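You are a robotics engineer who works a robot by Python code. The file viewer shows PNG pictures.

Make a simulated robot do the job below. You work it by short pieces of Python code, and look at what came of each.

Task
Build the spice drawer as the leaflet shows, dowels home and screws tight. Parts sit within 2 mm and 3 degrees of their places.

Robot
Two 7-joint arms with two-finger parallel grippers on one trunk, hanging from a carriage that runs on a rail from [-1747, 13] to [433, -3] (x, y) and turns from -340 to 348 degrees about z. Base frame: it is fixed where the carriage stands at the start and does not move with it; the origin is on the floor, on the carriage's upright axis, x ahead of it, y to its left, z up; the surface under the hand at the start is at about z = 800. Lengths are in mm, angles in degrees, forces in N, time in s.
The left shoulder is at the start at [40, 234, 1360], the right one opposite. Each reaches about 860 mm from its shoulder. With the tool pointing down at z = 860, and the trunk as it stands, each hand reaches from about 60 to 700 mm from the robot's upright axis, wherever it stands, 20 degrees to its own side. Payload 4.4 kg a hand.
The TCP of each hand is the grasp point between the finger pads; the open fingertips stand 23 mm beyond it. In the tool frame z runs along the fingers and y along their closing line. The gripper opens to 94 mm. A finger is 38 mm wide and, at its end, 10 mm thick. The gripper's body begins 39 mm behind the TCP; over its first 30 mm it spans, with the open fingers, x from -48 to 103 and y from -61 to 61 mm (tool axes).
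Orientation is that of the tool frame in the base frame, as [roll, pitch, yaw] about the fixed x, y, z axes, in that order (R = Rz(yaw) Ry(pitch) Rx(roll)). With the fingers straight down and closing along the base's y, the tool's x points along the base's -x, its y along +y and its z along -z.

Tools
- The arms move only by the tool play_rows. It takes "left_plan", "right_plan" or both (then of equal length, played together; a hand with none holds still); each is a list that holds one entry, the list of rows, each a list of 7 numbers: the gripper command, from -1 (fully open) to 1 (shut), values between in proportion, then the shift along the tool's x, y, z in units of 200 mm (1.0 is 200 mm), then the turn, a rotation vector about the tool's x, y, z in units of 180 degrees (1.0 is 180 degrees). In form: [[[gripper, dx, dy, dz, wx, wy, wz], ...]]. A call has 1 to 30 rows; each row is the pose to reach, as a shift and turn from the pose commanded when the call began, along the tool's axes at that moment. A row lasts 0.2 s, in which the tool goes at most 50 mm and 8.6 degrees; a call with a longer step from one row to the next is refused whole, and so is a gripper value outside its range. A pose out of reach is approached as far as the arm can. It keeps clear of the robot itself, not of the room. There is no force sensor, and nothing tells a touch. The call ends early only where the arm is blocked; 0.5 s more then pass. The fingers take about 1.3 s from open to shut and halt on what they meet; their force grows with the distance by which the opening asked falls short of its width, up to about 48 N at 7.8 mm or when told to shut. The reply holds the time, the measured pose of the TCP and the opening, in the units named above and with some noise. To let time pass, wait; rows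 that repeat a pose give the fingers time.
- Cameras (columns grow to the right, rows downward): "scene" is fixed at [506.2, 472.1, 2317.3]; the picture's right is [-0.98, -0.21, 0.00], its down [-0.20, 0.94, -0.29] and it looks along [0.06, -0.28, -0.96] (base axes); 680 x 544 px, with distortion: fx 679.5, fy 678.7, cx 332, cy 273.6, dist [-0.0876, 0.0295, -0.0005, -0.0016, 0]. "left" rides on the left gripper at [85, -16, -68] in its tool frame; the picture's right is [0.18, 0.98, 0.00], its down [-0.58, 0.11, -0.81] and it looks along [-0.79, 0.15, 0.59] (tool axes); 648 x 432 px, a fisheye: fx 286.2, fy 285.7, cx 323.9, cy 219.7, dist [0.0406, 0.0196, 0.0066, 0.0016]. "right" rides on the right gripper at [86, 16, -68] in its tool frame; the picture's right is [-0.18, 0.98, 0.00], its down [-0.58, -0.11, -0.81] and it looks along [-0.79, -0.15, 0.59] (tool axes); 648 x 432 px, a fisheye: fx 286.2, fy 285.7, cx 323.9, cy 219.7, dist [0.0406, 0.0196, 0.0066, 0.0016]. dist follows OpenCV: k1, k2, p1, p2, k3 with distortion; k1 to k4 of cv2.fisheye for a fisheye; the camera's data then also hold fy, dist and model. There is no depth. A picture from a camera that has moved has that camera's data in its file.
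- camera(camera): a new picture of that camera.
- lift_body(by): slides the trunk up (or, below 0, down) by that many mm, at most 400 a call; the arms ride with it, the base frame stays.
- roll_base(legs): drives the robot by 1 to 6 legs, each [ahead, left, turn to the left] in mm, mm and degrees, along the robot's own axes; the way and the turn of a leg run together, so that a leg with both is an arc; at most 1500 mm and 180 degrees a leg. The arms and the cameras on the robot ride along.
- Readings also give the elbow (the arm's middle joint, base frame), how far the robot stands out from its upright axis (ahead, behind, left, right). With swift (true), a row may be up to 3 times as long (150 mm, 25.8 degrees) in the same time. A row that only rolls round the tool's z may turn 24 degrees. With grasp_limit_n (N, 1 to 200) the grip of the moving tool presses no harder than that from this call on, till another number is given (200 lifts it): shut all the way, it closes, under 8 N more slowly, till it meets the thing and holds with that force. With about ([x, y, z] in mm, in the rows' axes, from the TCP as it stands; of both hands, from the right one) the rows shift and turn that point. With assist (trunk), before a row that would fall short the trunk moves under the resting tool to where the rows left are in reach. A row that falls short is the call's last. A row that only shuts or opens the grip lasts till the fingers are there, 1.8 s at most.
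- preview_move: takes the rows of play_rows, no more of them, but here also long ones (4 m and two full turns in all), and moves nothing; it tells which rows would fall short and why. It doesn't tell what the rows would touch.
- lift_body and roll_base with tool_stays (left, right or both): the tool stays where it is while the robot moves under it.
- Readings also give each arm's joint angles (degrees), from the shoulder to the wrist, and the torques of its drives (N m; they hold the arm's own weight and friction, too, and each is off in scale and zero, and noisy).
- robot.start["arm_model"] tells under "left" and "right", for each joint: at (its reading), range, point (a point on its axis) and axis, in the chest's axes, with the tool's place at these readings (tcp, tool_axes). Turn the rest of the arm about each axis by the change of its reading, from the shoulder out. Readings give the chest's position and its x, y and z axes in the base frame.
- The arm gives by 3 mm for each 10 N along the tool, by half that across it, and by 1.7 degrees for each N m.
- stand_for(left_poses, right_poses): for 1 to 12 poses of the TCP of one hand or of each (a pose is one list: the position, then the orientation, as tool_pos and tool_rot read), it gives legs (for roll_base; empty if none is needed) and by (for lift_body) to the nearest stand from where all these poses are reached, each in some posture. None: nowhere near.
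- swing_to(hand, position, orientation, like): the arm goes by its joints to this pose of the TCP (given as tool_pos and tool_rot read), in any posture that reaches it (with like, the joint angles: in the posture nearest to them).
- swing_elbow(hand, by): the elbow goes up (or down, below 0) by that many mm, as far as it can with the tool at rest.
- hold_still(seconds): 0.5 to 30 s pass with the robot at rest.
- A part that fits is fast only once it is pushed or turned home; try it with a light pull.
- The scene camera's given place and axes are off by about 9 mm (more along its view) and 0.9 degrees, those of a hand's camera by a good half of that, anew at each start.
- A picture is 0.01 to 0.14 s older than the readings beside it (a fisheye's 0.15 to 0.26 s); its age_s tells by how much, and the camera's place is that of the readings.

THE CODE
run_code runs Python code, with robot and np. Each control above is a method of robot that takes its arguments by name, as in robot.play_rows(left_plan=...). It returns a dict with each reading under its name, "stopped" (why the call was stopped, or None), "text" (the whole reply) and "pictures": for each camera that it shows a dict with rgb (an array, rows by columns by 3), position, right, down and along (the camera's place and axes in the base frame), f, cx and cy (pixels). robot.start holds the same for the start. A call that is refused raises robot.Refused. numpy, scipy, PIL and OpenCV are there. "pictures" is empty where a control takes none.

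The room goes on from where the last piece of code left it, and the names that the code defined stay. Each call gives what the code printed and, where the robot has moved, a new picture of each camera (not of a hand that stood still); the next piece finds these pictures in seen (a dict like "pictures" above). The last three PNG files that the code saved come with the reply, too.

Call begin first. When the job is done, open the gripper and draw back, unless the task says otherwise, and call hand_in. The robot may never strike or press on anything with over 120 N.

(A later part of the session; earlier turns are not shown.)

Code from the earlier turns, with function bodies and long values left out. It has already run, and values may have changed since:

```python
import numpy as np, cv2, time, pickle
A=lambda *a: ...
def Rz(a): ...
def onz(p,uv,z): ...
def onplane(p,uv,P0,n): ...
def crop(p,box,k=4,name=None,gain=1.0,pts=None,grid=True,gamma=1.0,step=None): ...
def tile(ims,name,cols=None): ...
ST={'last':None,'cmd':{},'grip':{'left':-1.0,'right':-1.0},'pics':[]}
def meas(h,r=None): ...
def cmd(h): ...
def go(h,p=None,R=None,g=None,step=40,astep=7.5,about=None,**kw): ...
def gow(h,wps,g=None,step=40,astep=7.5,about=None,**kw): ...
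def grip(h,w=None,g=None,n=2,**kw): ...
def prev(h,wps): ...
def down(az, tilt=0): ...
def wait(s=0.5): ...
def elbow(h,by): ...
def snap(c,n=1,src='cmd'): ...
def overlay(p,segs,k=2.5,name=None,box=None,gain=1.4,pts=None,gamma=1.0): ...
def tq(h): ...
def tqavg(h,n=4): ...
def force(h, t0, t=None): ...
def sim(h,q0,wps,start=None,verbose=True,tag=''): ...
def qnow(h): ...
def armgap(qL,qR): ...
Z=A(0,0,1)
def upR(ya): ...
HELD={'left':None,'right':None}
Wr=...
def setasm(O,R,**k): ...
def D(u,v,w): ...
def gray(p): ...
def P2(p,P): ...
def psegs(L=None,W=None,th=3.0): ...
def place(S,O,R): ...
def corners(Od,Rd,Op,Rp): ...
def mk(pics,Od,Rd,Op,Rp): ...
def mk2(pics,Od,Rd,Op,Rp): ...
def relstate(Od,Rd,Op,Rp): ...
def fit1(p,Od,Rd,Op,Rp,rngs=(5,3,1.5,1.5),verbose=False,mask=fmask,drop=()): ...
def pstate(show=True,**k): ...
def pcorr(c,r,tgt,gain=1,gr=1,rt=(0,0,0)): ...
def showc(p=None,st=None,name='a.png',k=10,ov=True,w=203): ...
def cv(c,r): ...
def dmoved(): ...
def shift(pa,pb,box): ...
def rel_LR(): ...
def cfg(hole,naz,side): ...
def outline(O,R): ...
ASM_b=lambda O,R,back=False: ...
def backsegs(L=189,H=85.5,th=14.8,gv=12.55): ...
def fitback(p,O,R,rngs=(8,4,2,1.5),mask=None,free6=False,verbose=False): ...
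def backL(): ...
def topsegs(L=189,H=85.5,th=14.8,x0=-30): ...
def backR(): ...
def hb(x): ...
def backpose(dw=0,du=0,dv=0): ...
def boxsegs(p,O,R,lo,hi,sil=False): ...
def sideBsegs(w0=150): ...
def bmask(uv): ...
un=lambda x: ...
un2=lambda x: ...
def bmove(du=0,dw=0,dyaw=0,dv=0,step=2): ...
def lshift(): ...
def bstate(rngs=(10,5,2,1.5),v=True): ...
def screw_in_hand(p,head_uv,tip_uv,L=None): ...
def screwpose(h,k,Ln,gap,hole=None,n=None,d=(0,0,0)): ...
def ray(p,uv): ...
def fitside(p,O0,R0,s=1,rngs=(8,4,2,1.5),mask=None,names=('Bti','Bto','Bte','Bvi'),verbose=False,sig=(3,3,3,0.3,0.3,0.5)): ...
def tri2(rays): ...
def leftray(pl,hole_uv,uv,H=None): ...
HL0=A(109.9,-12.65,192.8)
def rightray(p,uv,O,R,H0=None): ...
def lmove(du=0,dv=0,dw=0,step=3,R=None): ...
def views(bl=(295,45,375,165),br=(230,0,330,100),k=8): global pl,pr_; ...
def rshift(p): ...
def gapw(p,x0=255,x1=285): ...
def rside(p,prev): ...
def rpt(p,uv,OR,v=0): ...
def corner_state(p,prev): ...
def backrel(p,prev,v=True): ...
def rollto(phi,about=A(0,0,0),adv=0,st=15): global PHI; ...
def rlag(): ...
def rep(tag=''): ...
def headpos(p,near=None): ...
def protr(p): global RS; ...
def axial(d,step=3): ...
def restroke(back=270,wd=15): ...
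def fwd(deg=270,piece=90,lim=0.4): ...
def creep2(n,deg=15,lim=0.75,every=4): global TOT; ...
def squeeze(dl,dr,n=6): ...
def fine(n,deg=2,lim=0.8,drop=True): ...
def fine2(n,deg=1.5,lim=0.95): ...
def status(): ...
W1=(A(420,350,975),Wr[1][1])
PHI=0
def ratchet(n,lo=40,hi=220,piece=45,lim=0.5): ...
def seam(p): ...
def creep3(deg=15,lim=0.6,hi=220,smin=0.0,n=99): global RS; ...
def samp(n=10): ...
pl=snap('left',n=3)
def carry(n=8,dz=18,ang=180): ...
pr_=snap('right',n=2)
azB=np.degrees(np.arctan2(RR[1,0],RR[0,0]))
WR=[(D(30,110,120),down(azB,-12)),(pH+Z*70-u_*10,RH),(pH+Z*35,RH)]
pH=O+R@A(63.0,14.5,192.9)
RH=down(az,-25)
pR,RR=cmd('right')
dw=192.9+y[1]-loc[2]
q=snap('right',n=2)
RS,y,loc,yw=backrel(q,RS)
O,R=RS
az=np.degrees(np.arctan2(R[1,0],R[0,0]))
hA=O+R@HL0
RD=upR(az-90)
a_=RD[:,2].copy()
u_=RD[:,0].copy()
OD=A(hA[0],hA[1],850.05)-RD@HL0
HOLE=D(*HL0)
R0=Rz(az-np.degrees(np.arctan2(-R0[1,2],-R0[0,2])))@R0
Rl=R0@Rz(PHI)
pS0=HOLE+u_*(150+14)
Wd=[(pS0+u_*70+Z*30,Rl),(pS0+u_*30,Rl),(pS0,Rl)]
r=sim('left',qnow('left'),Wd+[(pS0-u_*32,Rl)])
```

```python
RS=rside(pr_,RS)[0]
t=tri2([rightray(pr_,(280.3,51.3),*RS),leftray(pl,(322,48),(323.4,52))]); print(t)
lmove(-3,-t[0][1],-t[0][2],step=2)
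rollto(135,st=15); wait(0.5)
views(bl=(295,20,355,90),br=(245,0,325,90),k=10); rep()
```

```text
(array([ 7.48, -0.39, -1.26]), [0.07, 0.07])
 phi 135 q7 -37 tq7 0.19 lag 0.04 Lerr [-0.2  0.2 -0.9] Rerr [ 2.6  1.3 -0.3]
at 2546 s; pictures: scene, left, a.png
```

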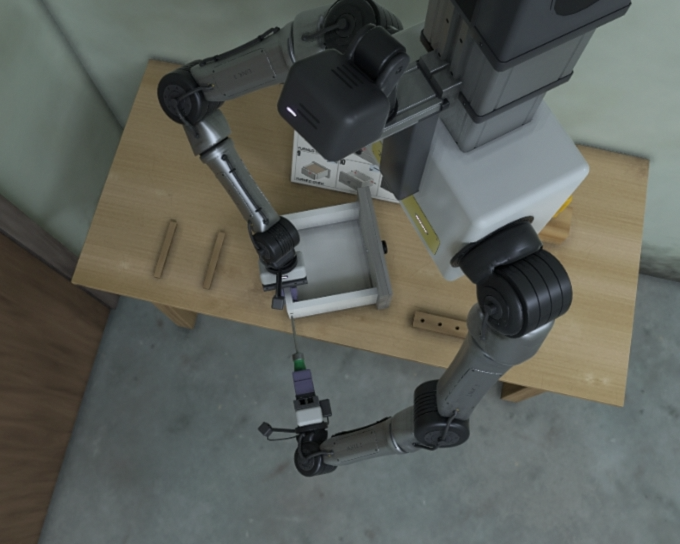

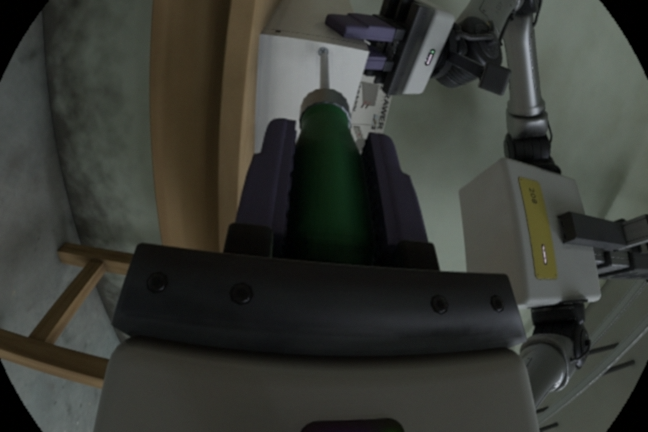

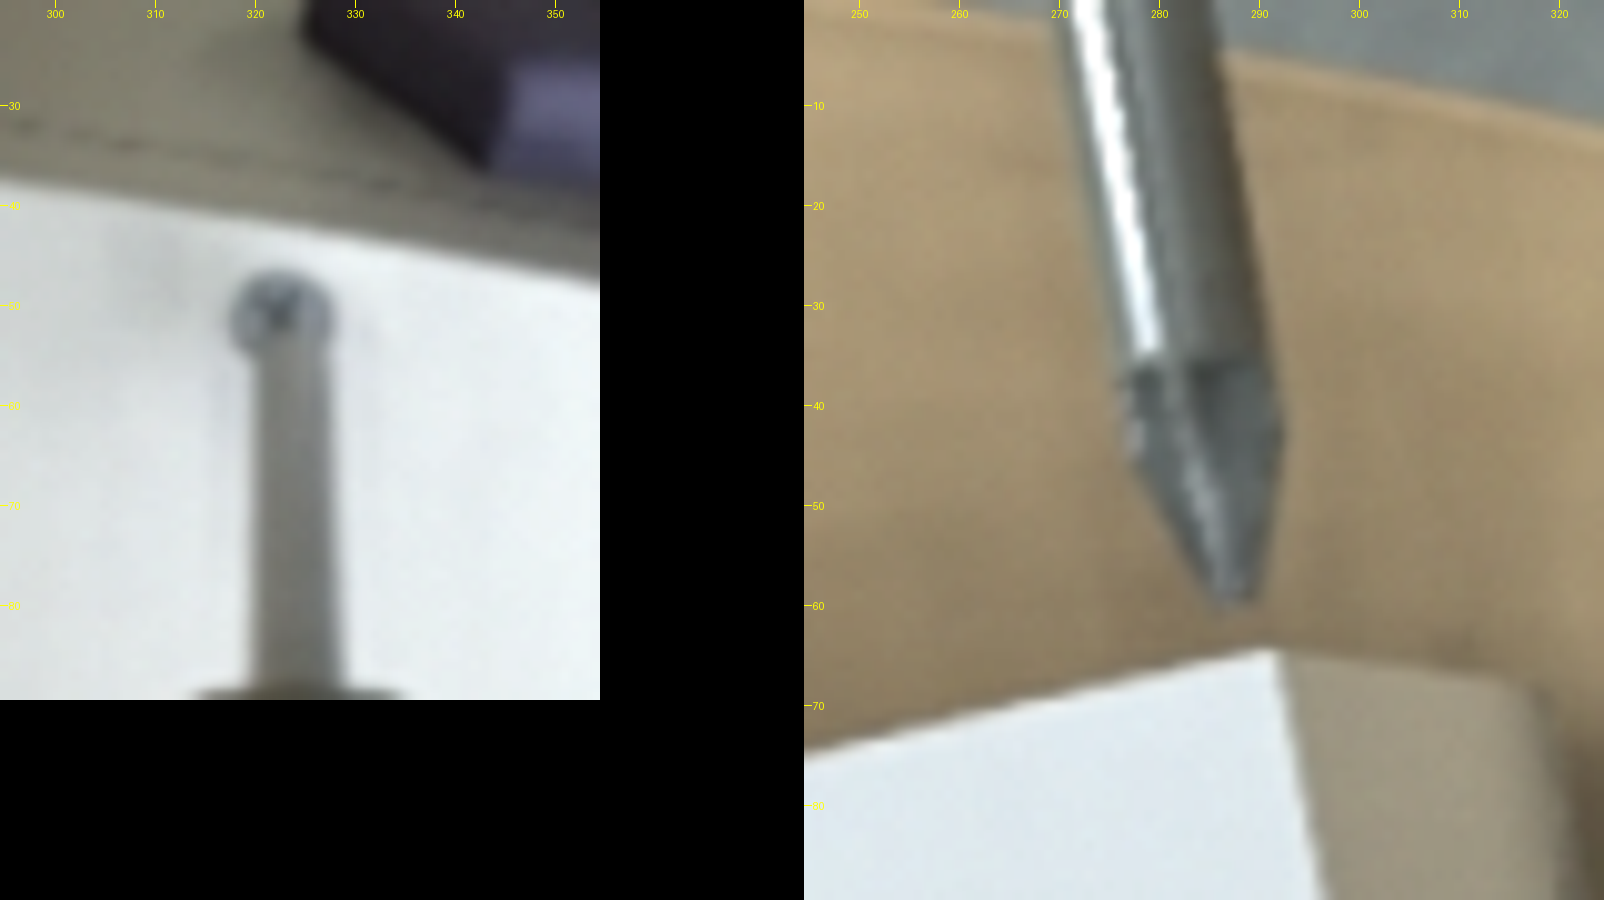

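```python
t=tri2([rightray(pr_,(287.6,60.3),*RS),leftray(pl,(322.7,51.2),(323.4,52))]); print(t)
lmove(0,-t[0][1]*0.8,-t[0][2]*0.8,step=2)
axial(t[0][0]+0.8,step=1.5); wait(0.5); rep(); qa=snap('right',n=2)
axial(4.5,step=1.5); wait(0.5); rep(); qb=snap('right',n=2)
def shoulder(p):
    g=gray(p).astype(float)[30:66,280:292].mean(1); d=g[:-2]-g[2:]; k=int(np.argmax(d)); return 31+k
ims=[crop(x,(265,30,305,80),k=6,gain=1.3) for x in (qa,qb)]
print(shoulder(qa),shoulder(qb))
tile(ims,'a.png')
```

```text
(array([3.56, 0.41, 0.78]), [0.03, 0.03])
 phi 135 q7 -36 tq7 0.22 lag -0.36 Lerr [0.8 0.3 0.7] Rerr [ 2.6  1.3 -0.3]
 phi 135 q7 -36 tq7 0.19 lag -0.46 Lerr [4.8 0.9 0.8] Rerr [ 2.5  1.3 -0.3]
47 48
at 2550 s; pictures: scene, left, a.png
```

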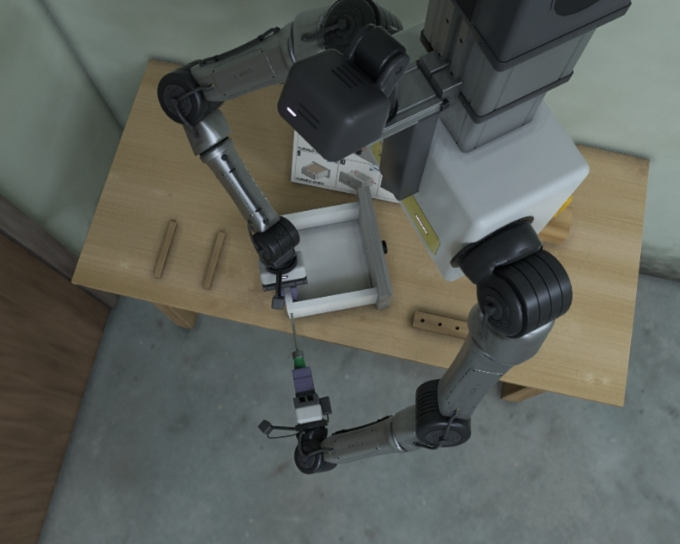

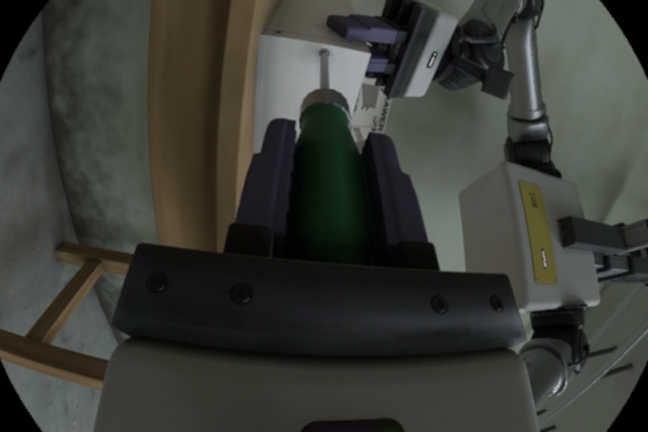

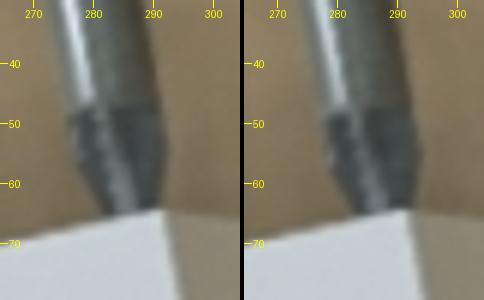

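```python
ims=[]
for i in range(32):
    rollto(PHI+3,st=3); wait(0.5); q=snap('right',n=1); t=0.23-tq('left')[6]; s=shoulder(q)
    print(PHI,s,round(t,2),end=' | '); ims.append(crop(q,(268,35,303,78),k=6,gain=1.3))
    if s>=51 or t>0.15: break
tile(ims[-6:],'a.png'); rep()
```

```text
138 47 0.0 | 141 53 0.04 |  phi 141 q7 -42 tq7 0.19 lag -0.46 Lerr [ 2.7  1.  -0.3] Rerr [ 0.9 -0.3 -0.3]
at 2552 s; pictures: scene, left, a.png
```

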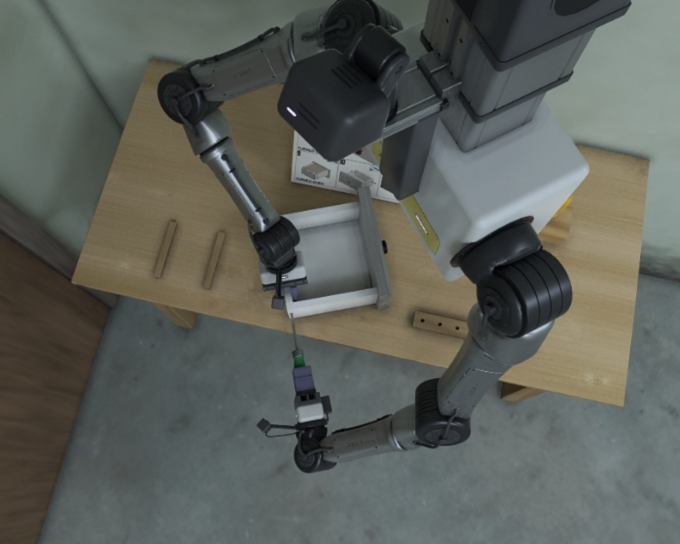

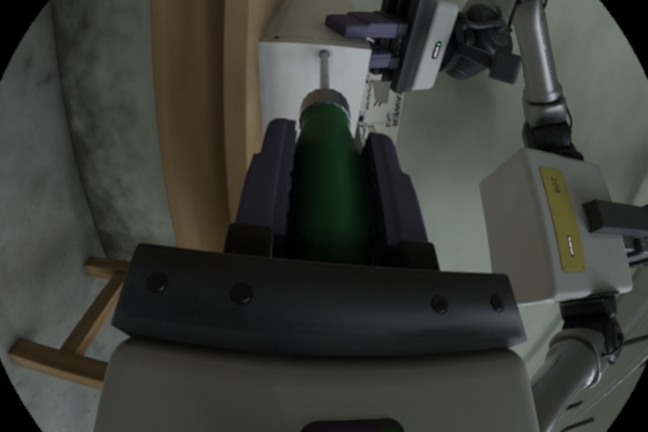

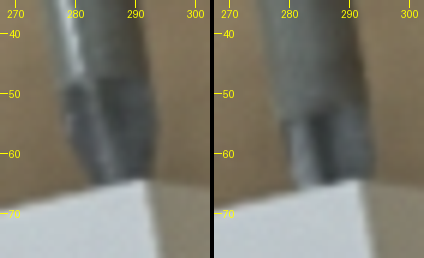

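```python
tL0=tqavg('left'); tR0=tqavg('right')
squeeze(8,4.5); wait(0.5); rep(); squeeze(6.5,4); wait(0.5); rep()
print(np.round(force('left',tL0),1),np.round(force('right',tR0),1))
ims=[crop(snap('right',n=2),(268,35,303,85),k=6,gain=1.3)]; P0=PHI
for i in range(12):
    rollto(PHI+1.0,st=2); m,lg=samp(3); ims.append(crop(snap('right',n=1),(268,35,303,85),k=6,gain=1.3))
    if m>1.0 or ST['last']['left_opening']>28.3: break
tile(ims[:1]+ims[-6:],'a.png')
```

```text
phi 141 q7 -42 tq7 0.23 lag -0.36 Lerr [10.7  1.3 -0.5] Rerr [-3.6 -0.3 -0.3]
 phi 141 q7 -42 tq7 0.23 lag -0.46 Lerr [17.4  1.1  0.4] Rerr [-7.6 -0.4 -0.3]
[ 10.9 -26.3   0.9   0.3   0.1   0.5] [-12.1  19.6  -1.7   0.4  -1.   -0.7]
phi 142.0 tq [0.01 0.03 0.  ] mean 0.01 max 0.03 lag -0.76 Lerr 17.3 open 27.0
phi 143.0 tq [0.04 0.03 0.03] mean 0.03 max 0.04 lag -0.16 Lerr 17.2 open 27.0
phi 144.0 tq [0.01 0.01 0.01] mean 0.01 max 0.01 lag -0.26 Lerr 17.1 open 27.0
phi 145.0 tq [-0.01  0.02  0.04] mean 0.02 max 0.04 lag -0.46 Lerr 17.1 open 27.0
phi 146.0 tq [0.01 0.05 0.02] mean 0.03 max 0.05 lag -0.56 Lerr 17.2 open 27.0
phi 147.0 tq [0.26 0.34 0.29] mean 0.30 max 0.34 lag -0.37 Lerr 17.1 open 27.0
phi 148.0 tq [0.59 0.73 0.53] mean 0.62 max 0.73 lag -1.36 Lerr 16.5 open 27.0
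phi 149.0 tq [0.87 0.9  0.76] mean 0.84 max 0.90 lag -1.90 Lerr 16.5 open 27.0
phi 150.0 tq [1.03 0.82 1.03] mean 0.96 max 1.03 lag -2.16 Lerr 16.5 open 27.0
phi 151.0 tq [0.79 0.87 1.02] mean 0.89 max 1.02 lag -1.96 Lerr 15.2 open 27.2
phi 152.0 tq [1.19 0.95 1.14] mean 1.09 max 1.19 lag -2.13 Lerr 15.4 open 27.2
at 2581 s; pictures: scene, left, a.png
```

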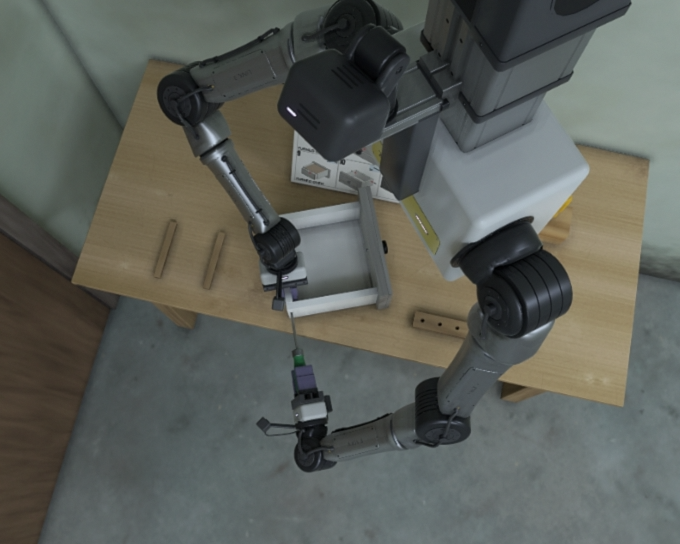

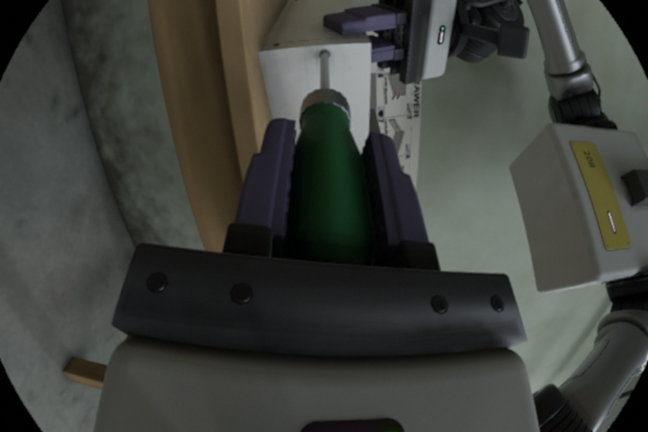

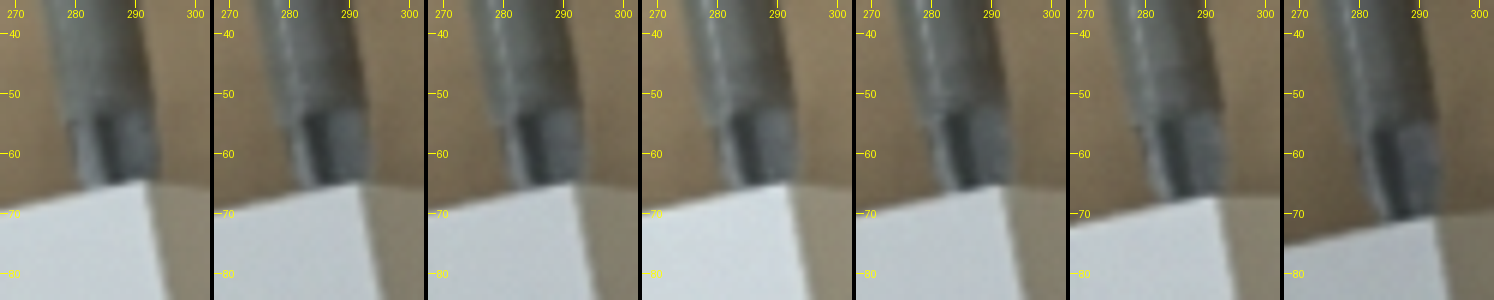

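```python
rollto(PHI-5,st=2.5); rep()
le=u_@(meas('left')[0]-cmd('left')[0]); re=u_@(meas('right')[0]-cmd('right')[0])
squeeze(-(le-1.0),-(2.0-re),n=8); wait(0.5); rep()
axial(-12,step=3); axial(-25,step=8)
rollto(225,st=15); wait(0.5); rep()
pl=snap('left',n=3); q=snap('right',n=2)
tile([crop(pl,(295,10,355,70),k=12,gain=1.0),crop(q,(225,45,345,165),k=6,gain=1.1)],'a.png')
```

```text
phi 147 q7 -48 tq7 0.09 lag -0.16 Lerr [13.6  0.4 -0.9] Rerr [-6.5  0.1 -0.8]
 phi 147 q7 -48 tq7 0.18 lag -0.16 Lerr [ 0.8 -0.  -0.7] Rerr [ 1.8  0.2 -0.5]
 phi 225 q7 -128 tq7 0.26 lag -0.35 Lerr [ 0.4  1.7 -0.5] Rerr [ 2.7 -0.2 -0.3]
at 2591 s; pictures: scene, left, a.png
```

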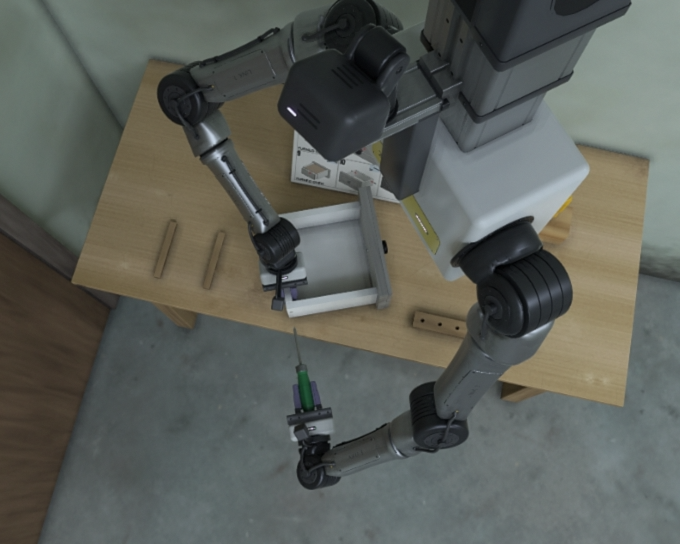

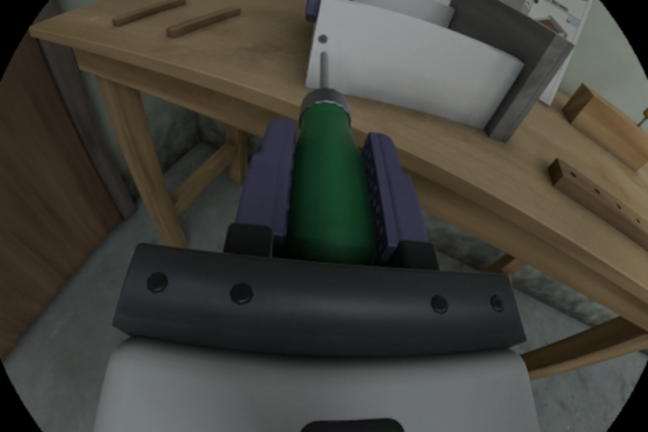

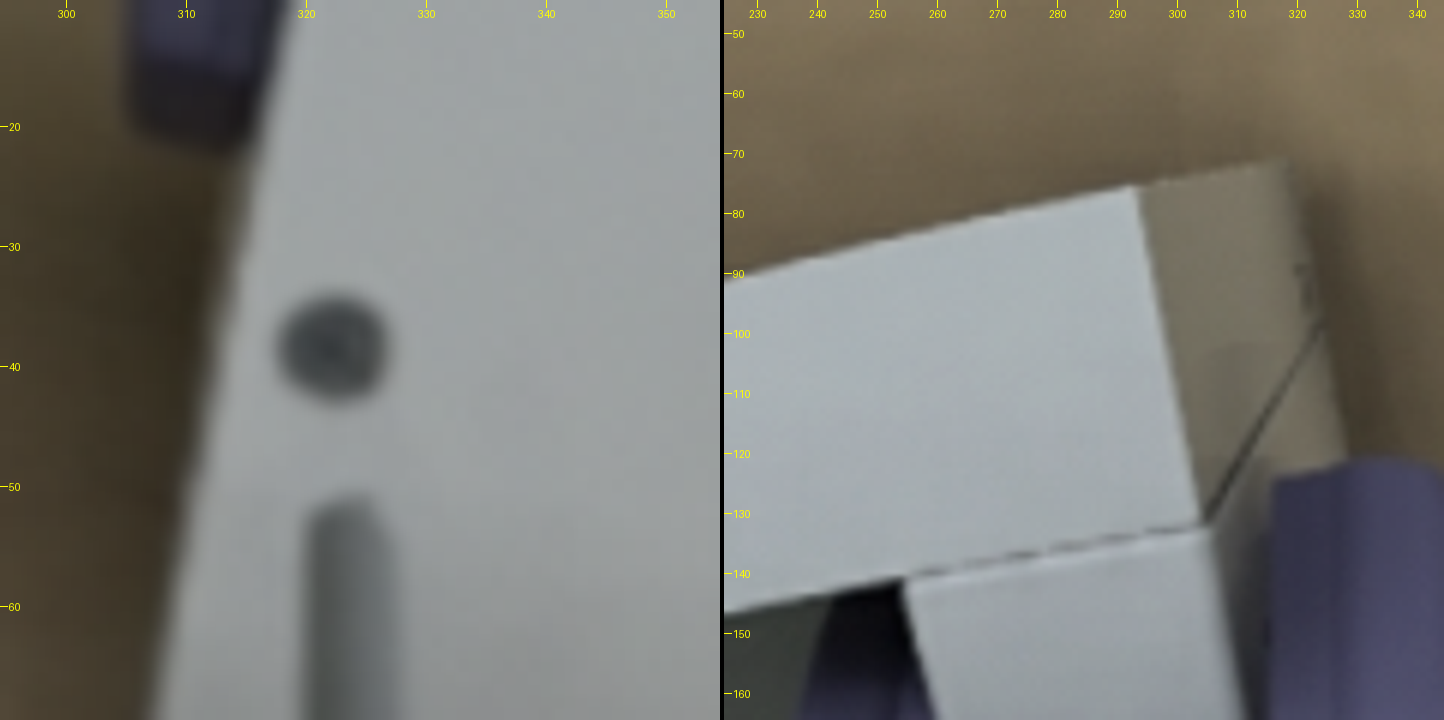

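```python
pL,RL_=cmd('left'); go('left',pL+u_*40+Z*30,RL_,step=20,quiet=True)
grip('right',g=1,grasp_limit_n=4); wait(0.5); grip('right',w=20); grip('right',w=36); grip('right',w=70,grasp_limit_n=200)
pR,RR=cmd('right')
go('right',pR+Z*50,RR,near=True,step=12,contact=True,quiet=True); wait(0.5)
q=snap('right',n=2)
RS=fitside(q,OD-u_*3,RD,names=('Bti','Bto','Bte'),sig=(6,6,1,0.2,0.2,1),rngs=(12,8,4,2,1.5))[0]
RS,y,loc,yw=backrel(q,RS); O,R=RS; az=np.degrees(np.arctan2(R[1,0],R[0,0])); print(O,az)
RD=upR(az-90); a_=RD[:,2].copy(); u_=RD[:,0].copy(); hA=O+R@HL0; OD=A(hA[0],hA[1],850.05)-RD@HL0; setasm(OD,RD,back=True,bottom=True)
RH=down(az,-25)
V1=D(55,72,-14)
r=sim('right',qnow('right'),[(D(60,115,150),RH),(D(55,115,-14),RH),(V1,RH),(D(-30,72,-14),RH)])
```

```text
right phi 225 q7 -122 tq7 0.26 lag -0.35 Lerr [ 0.5  1.5 -0.7] Rerr [2.1 1.1 0.8]
right phi 225 q7 -122 tq7 0.20 lag -0.35 Lerr [ 0.5  1.6 -0.3] Rerr [1.4 1.4 0.5]
right phi 225 q7 -122 tq7 0.19 lag -0.35 Lerr [ 0.6  1.6 -0.4] Rerr [1.4 1.4 0.4]
right phi 225 q7 -122 tq7 0.15 lag -0.35 Lerr [ 0.6  1.6 -0.4] Rerr [1.3 1.3 0.3]
back du,dw,yaw [0.2  0.33 0.06] | tcp uvw [ 65.1  62.4 193.4] tool yaw -0.53 | side moved [-0. -0. -0.] 0.08 0.37
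[547.61   7.02 865.24] 112.56265130274691
 right [663. 120. 978.] q [60, 34, -118, 128, 23, -55, -137] elb [ 939. -124. 1234.] clr 172 body/table e 0 mg 16
 right [514.  52. 978.] q [40, 23, -122, 135, 3, -79, -127] elb [ 851. -110. 1128.] clr 127 elbow/leaflet e 0 mg 9
 right [514.  52. 935.] q [38, 23, -124, 128, 0, -72, -127] elb [ 846. -119. 1122.] clr 115 elbow/leaflet e 0 mg 16
 right [546. -26. 935.] q [38, 36, -131, 133, -11, -68, -126] elb [ 874. -196. 1148.] clr 87 elbow/leaflet e 0 mg 11
at 2600 s; pictures: scene, right, left
```

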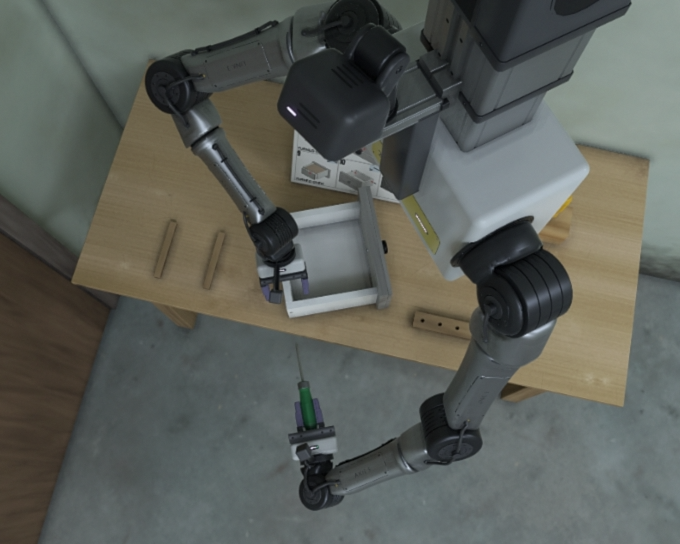

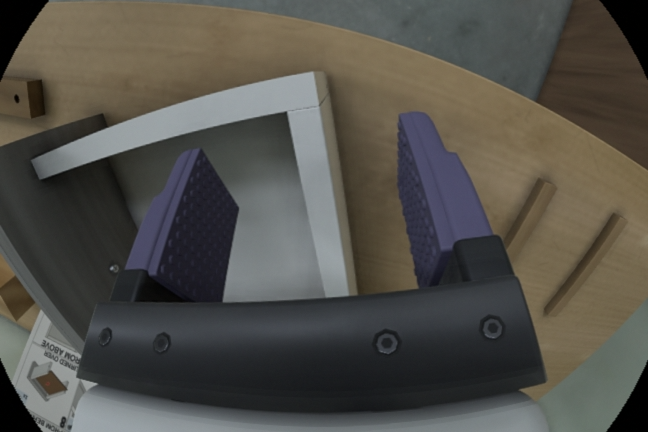

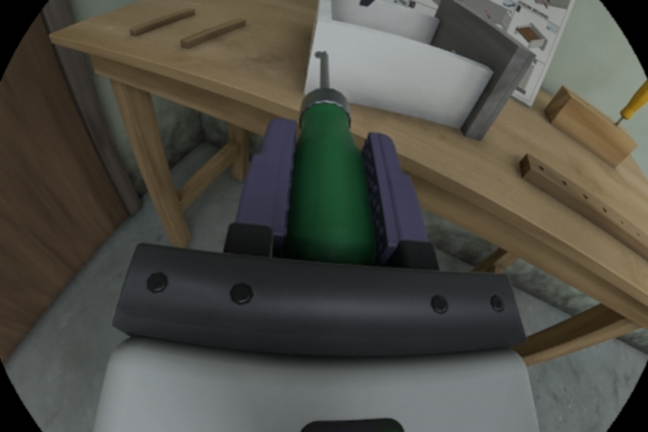

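```python
gow('right',[(D(60,115,150),RH),(D(55,115,-12),RH)],quiet=True)
go('right',D(55,72,-12),RH,near=True,step=12,contact=True,quiet=True); wait(0.5)
q1=snap('right',n=3)
go('right',D(-35,72,-12),RH,near=True,step=15,contact=True,quiet=True); wait(0.5)
q2=snap('right',n=3)
def around(p,P,hw=40,hh=40,k=7,gain=1.5):
    uv=P2(p,P)[0]; x,y=int(uv[0]),int(uv[1]); return crop(p,(max(0,x-hw),max(0,y-hh),min(648,x+hw),min(432,y+hh)),k=k,gain=gain)
tile([around(q1,D(102,22,0)),around(q2,D(0,0,0)),around(q2,D(-102,22,0))],'a.png')
```

```text
at 2606 s; pictures: scene, right, a.png
```

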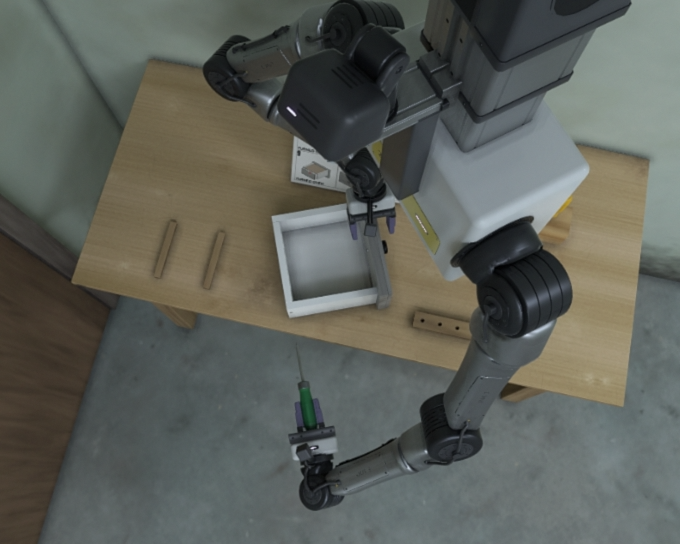

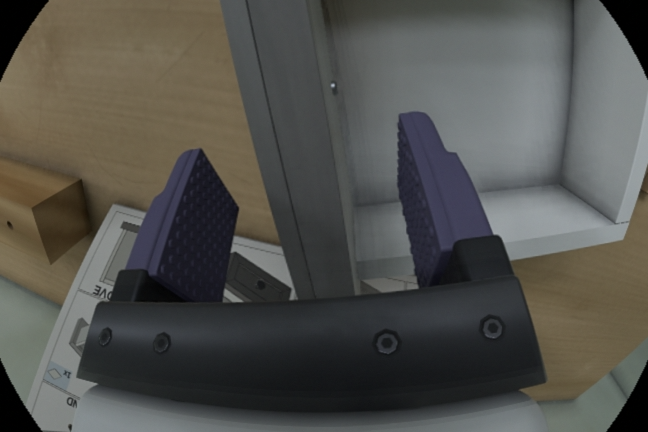

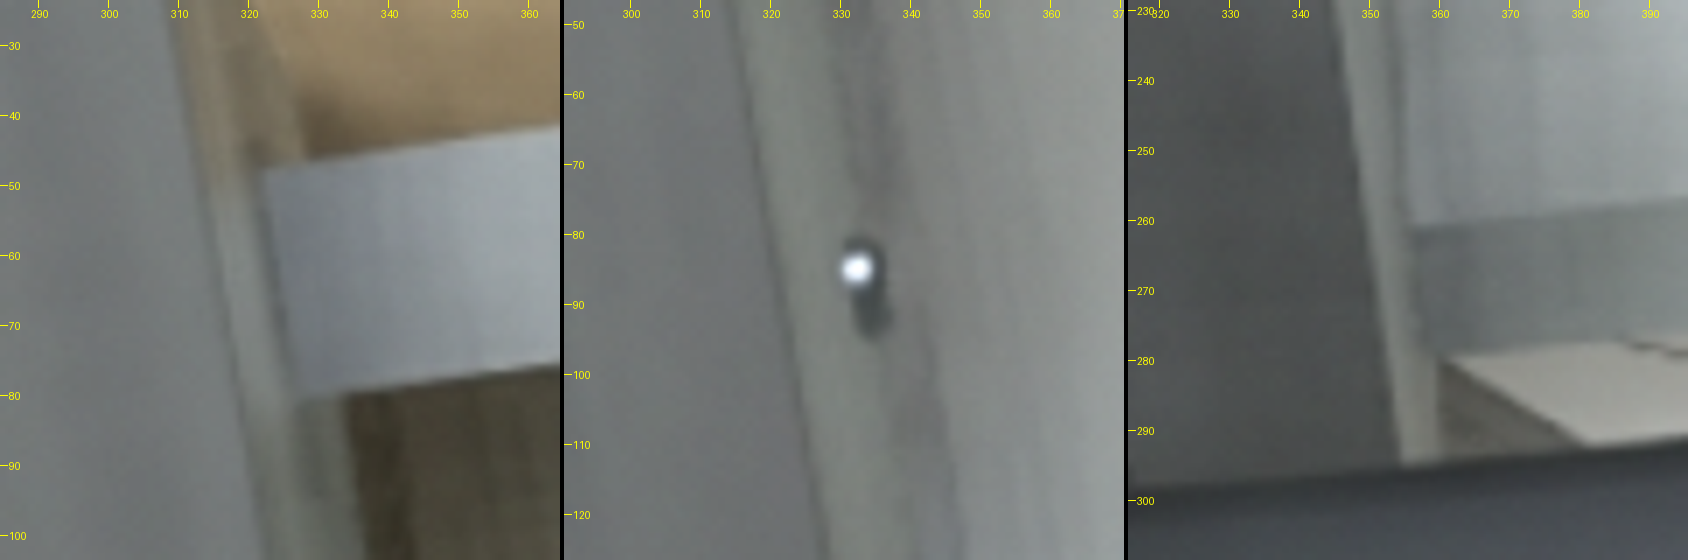

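```python
def loc_(p,uv,v): return RD.T@(np.ravel(onz(p,uv,862.7+v))-OD)
print('q2 top inner edge',[np.round(loc_(q2,uv,62.95),2) for uv in [(315.2,50),(320.4,85),(326.3,120),(346,235),(354.5,294)]])
print('q2 side A end',[np.round(loc_(q2,uv,22.25),2) for uv in [(355.7,261),(358.5,279.5)]])
print('q2 head',[np.round(loc_(q2,uv,0),2) for uv in [(330.3,81),(332,93.5),(336.6,87),(337.3,92)]])
print('q1 top inner edge',[np.round(loc_(q1,uv,62.95),2) for uv in [(309,30),(314.6,64),(321,100)]])
print('q1 side B end',[np.round(loc_(q1,uv,22.25),2) for uv in [(321.8,48),(326.5,81)]])
go('right',D(-45,56,-16),RH,near=True,step=8,contact=True,quiet=True); wait(0.5)
q3=snap('right',n=4)
tile([around(q3,D(0,0,0),hw=25,hh=25,k=14,gain=1.8)],'a.png')
```

```text
q2 top inner edge [array([15.53, 62.95,  0.2 ]), array([ 4.53, 62.95, -0.1 ]), array([-6.81, 62.95, -0.15]), array([-50.58,  62.95,   0.23]), array([-82.02,  62.95,   0.12])]
q2 side A end [array([-95.03,  22.25,   0.2 ]), array([-109.6 ,   22.25,    0.41])]
q2 head [array([ 3.52,  0.  , -0.13]), array([-3.15,  0.  , -0.32]), array([-0.11,  0.  ,  2.59]), array([-2.78,  0.  ,  2.54])]
q1 top inner edge [array([111.95,  62.95,  -0.57]), array([101.3 ,  62.95,  -0.73]), array([89.82, 62.95, -0.73])]
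q1 side B end [array([109.29,  22.25,  -0.22]), array([94.41, 22.25, -0.64])]
at 2607 s; pictures: scene, right, a.png
```

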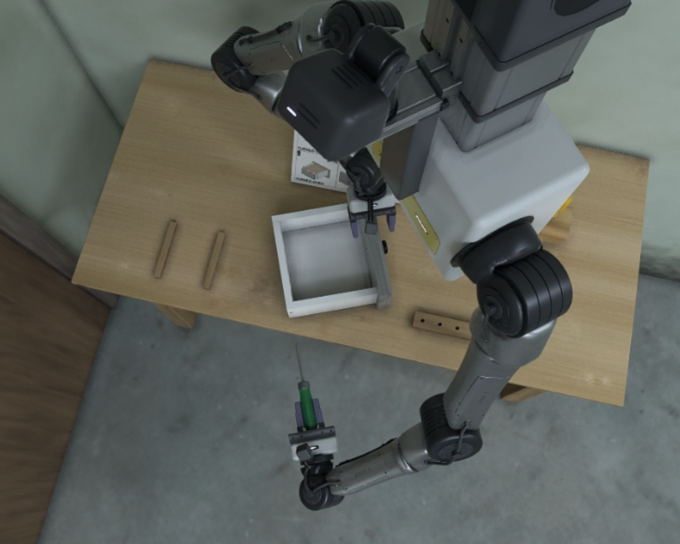

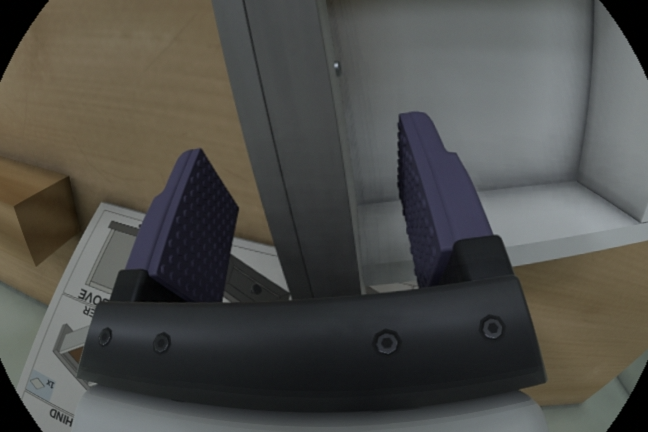

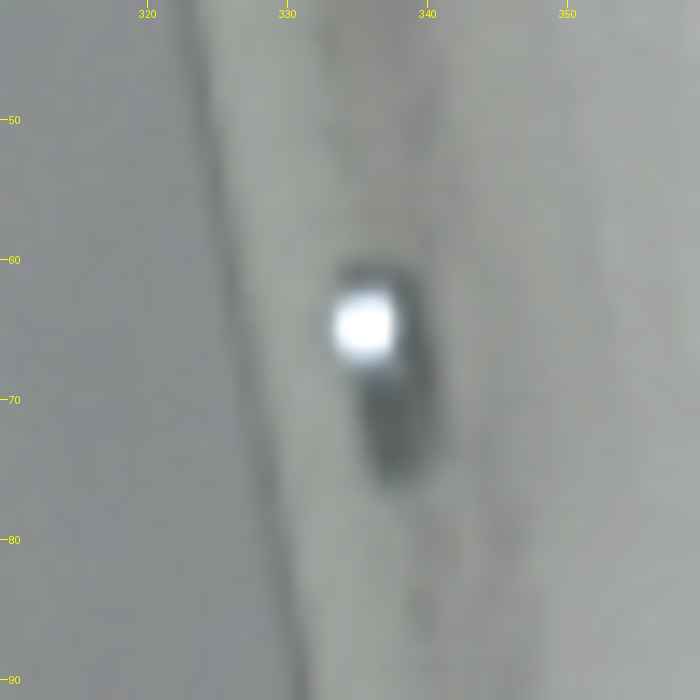

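```python
W=[(D(-45,115,-16),RH),(D(-45,115,-85),RH),(D(-45,50,-85),RH)]
r=sim('right',qnow('right'),W)
print(prev('right',W)['text'])
```

```text
right [550. -41. 978.] q [33, 42, -125, 141, -11, -72, -134] elb [ 871. -242. 1155.] clr 67 elbow/leaflet e 0 mg 3
 right [486. -67. 978.] q [23, 36, -128, 139, -20, -81, -133] elb [ 819. -245. 1111.] clr 5 elbow/leaflet e 0 mg 3
 right [486. -67. 913.] q [22, 35, -127, 128, -21, -70, -129] elb [ 816. -242. 1109.] clr 3 elbow/leaflet e 0 mg 10
every row is in reach
every row is in reach
at 2607 s; pictures: scene
```

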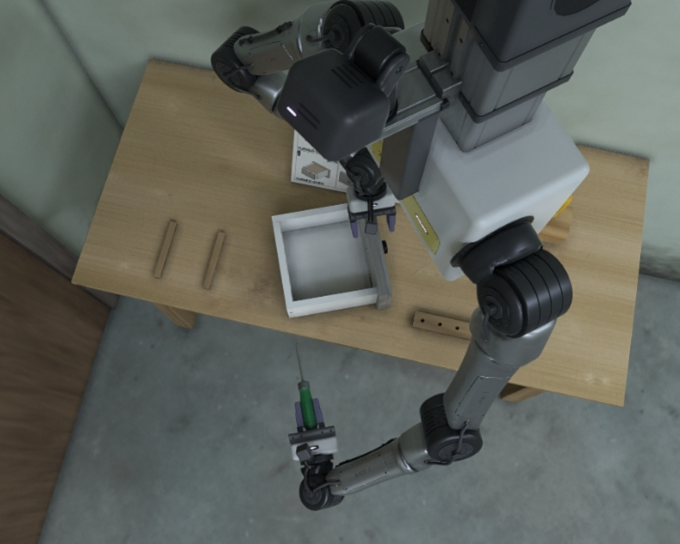

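```python
W=[(D(-20,115,-12),RH),(D(40,125,100),down(az,-12)),(A(790,60,1010),down(az,0))]
r=sim('right',qnow('right'),W)
gow('right',W,quiet=True); grip('right',g=-1); status()
pL,RL_=cmd('left')
WLb=[(A(pL[0]-15,pL[1]+25,930),RL_)]
r=sim('left',qnow('left'),WLb+[(WLb[0][0],R0@Rz(ph)) for ph in (150,75,0)]+[(A(500,395,965),Wr[0][1]),W1])
```

```text
right [544. -16. 978.] q [34, 38, -123, 140, -7, -74, -134] elb [ 867. -216. 1144.] clr 63 elbow/leaflet e 0 mg 4
 right [625.  82. 988.] q [50, 31, -111, 133, 29, -78, -141] elb [ 911. -124. 1189.] clr 105 elbow/leaflet e 0 mg 5
 right [ 790.   60. 1010.] q [66, 47, -110, 127, 53, -72, -163] elb [ 963. -192. 1288.] clr 146 elbow/wall e 0 mg 9
right phi 225 q7 -122 tq7 0.24 lag -0.35 Lerr [ 1.3  0.6 -0.4] Rerr [0.5 2.  1.4]
left [596.2 387.7 880.1] err [-0.9  1.1  0.6] open 26.5 q [16, 21, -26, 47, -66, 100, -122] elb [ 329.  377. 1080.]
right [ 790.   60. 1010.] err [1.1 1.  2. ] open 93.8 q [67, 47, -111, 127, 53, -72, -163] elb [ 967. -191. 1292.]
[430.6, -2.7, 40.0] [430.2, -3.5, 1412.1]
 left [581. 413. 930.] q [13, 26, -23, 61, -63, 100, -114] elb [ 289.  387. 1086.] clr 235 body/table e 0 mg 15
 left [581. 413. 930.] q [15, 30, -33, 61, -55, 96, -42] elb [ 284.  408. 1099.] clr 236 body/table e 0 mg 16
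 left [581. 413. 930.] q [19, 34, -45, 61, -46, 91, 29] elb [ 282.  431. 1115.] clr 227 body/table e 0 mg 20
 left [581. 413. 930.] q [24, 38, -58, 61, -36, 87, 100] elb [ 286.  454. 1135.] clr 221 cam/table e 0 mg 25
 left [500. 395. 965.] q [16, 54, -58, 83, -36, 77, 101] elb [ 190.  474. 1182.] clr 223 cam/table e 0 mg 34
 left [420. 350. 975.] q [-1, 65, -49, 101, -44, 64, 56] elb [ 112.  464. 1230.] clr 214 cam/table e 0 mg 41
at 2611 s; pictures: scene, right
```

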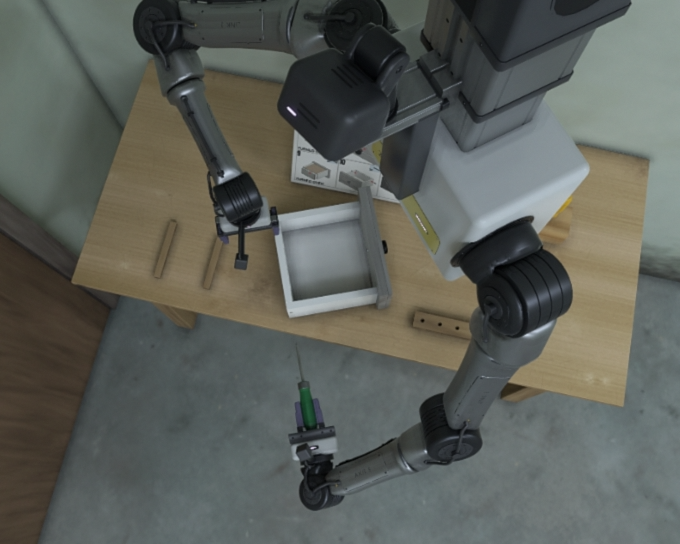

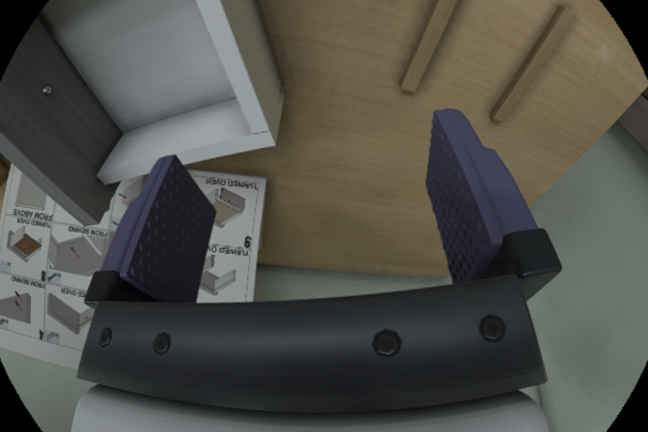

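```python
go('left',*WLb[0],quiet=True); rollto(0,st=22)
gow('left',[(A(500,395,965),Wr[0][1]),W1],quiet=True)
e=ST['last']['left_elbow'][2]; print(np.round(qnow('left')),e)
elbow('left',int(1292-e)); print(np.round(qnow('left')),ST['last']['left_elbow'])
r=sim('left',qnow('left'),[Wr[2],Wr[3],Wr[4],(A(244.2,-157.9,1045),Wr[5][1])])
```

```text
[ -1.  65. -50. 102. -44.  64.  56.] 1231.1
left phi 0 q7 37 tq7 0.26 lag -0.18 Lerr [ 0.8  3.2 -0.2] Rerr [0.5 0.  1.3]
  elbow [171.8, 526.6, 1282.8] None
[  42.   69. -106.  102.  -20.   54.   37.] [171.8, 526.6, 1282.8]
 left [330. 240. 975.] q [33, 75, -114, 120, -31, 28, 33] elb [ 125.  511. 1302.] clr 143 cam/table e 0 mg 24
 left [215.  80. 995.] q [18, 68, -134, 132, -46, -19, 25] elb [ 115.  480. 1250.] clr 128 cam/table e 0 mg 12
 left [ 230.  -70. 1050.] q [-17, 25, -124, 133, -32, -113, -2] elb [ 130.  228. 1083.] clr 184 cam/table e 0 mg 2
 left [ 244. -158. 1045.] q [-29, 14, -116, 117, -36, -114, -11] elb [ 122.  124. 1095.] clr 123 body/leaflet e 0 mg 1
at 2619 s; pictures: scene, left
```

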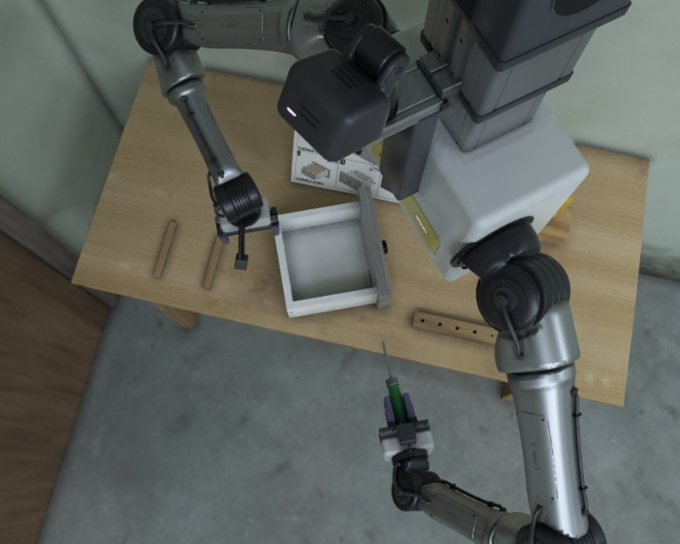

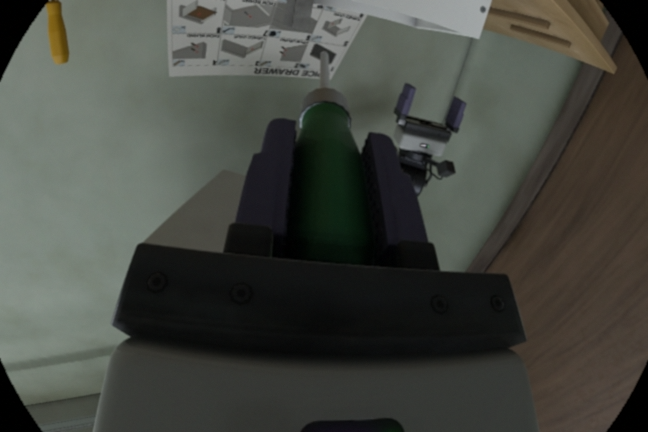

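```python
elbow('left',12); print(np.round(qnow('left')))
ok=True
for w in (Wr[2],Wr[3],Wr[4],(A(244.2,-157.9,1045),Wr[5][1])):
    go('left',*w,quiet=True); qq=qnow('left'); print(np.round(qq),np.round(ST['last']['left_elbow']),np.round(cmd('left')[0],1),ST['last']['stopped'])
    if np.linalg.norm(cmd('left')[0]-w[0])>1 or qq[4]<-100: ok=False; break
wait(0.5); pl=snap('left',n=2); crop(pl,(290,15,360,130),k=8,name='a.png',gain=1.5)
```

```text
left phi 0 q7 32 tq7 0.24 lag -0.15 Lerr [ 0.6  3.2 -0.5] Rerr [0.4 0.1 1.3]
  elbow [187.0, 538.3, 1295.2] None
[  51.   67. -118.  101.  -14.   53.   32.]
[  42.   74. -124.  120.  -25.   27.   28.] [ 140.  518. 1308.] [330. 240. 975.] None
[  14.   69. -130.  133.  -41.  -18.   20.] [ 104.  477. 1259.] [215.  80. 995.] None
[ -26.   30. -114.  134.  -38. -108.  -11.] [  82.  220. 1113.] [ 230.  -70. 1050.] None
[ -43.   18. -102.  118.  -47. -105.  -23.] [  62.  104. 1153.] [ 244.2 -157.9 1045. ] None
at 2626 s; pictures: scene, left, a.png
```

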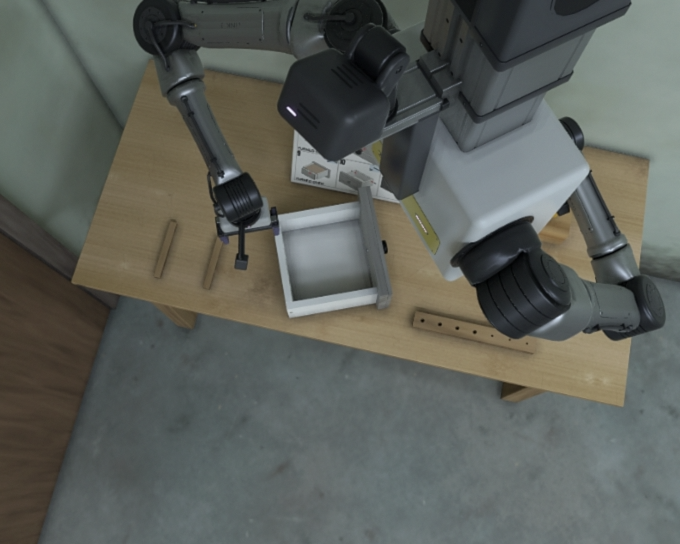

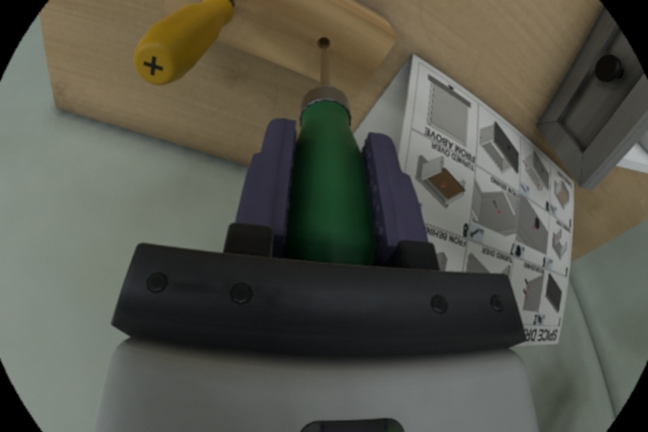

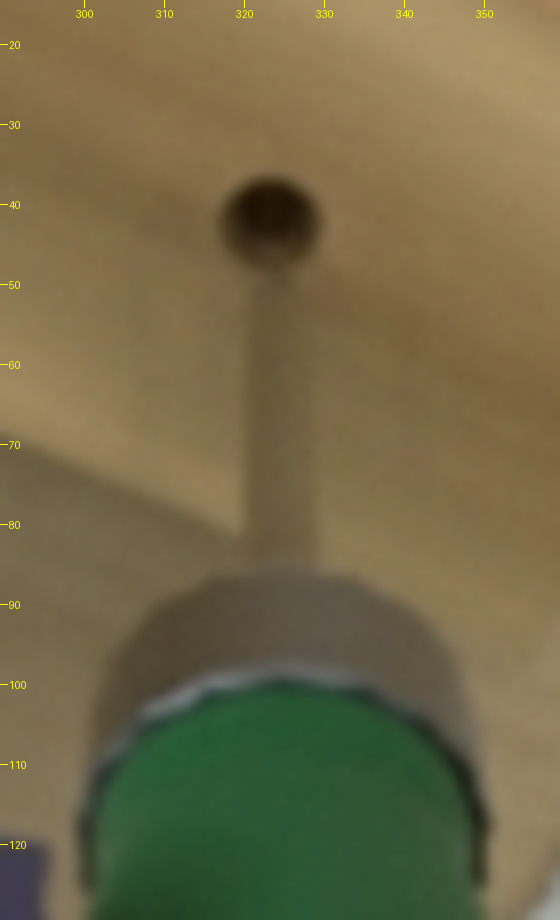

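```python
pL,RL_=cmd('left')
tipw=np.ravel(onplane(pl,(324,50),pL+RL_[:,2]*150,RL_[:,2])); print(np.round(RL_.T@(tipw-pL),1))
hw=np.ravel(onz(pl,(323.3,42.3),870)); print(np.round(tipw,1),np.round(hw,1))
go('left',A(pL[0]+hw[0]-tipw[0],pL[1]+hw[1]-tipw[1],1026),RL_,near=True,step=8,quiet=True); wait(0.5)
pl=snap('left',n=2); print(np.round(meas('left')[0]-cmd('left')[0],1),np.round(cmd('left')[0],1))
crop(pl,(290,15,360,85),k=10,name='a.png',gain=1.5)
```

```text
[  1.8  -0.  150. ]
[ 243.7 -156.2  895. ] [ 244.1 -158.4  870. ]
[-0.8  1.2  3. ] [ 244.7 -160.1 1026. ]
at 2627 s; pictures: scene, left, a.png
```

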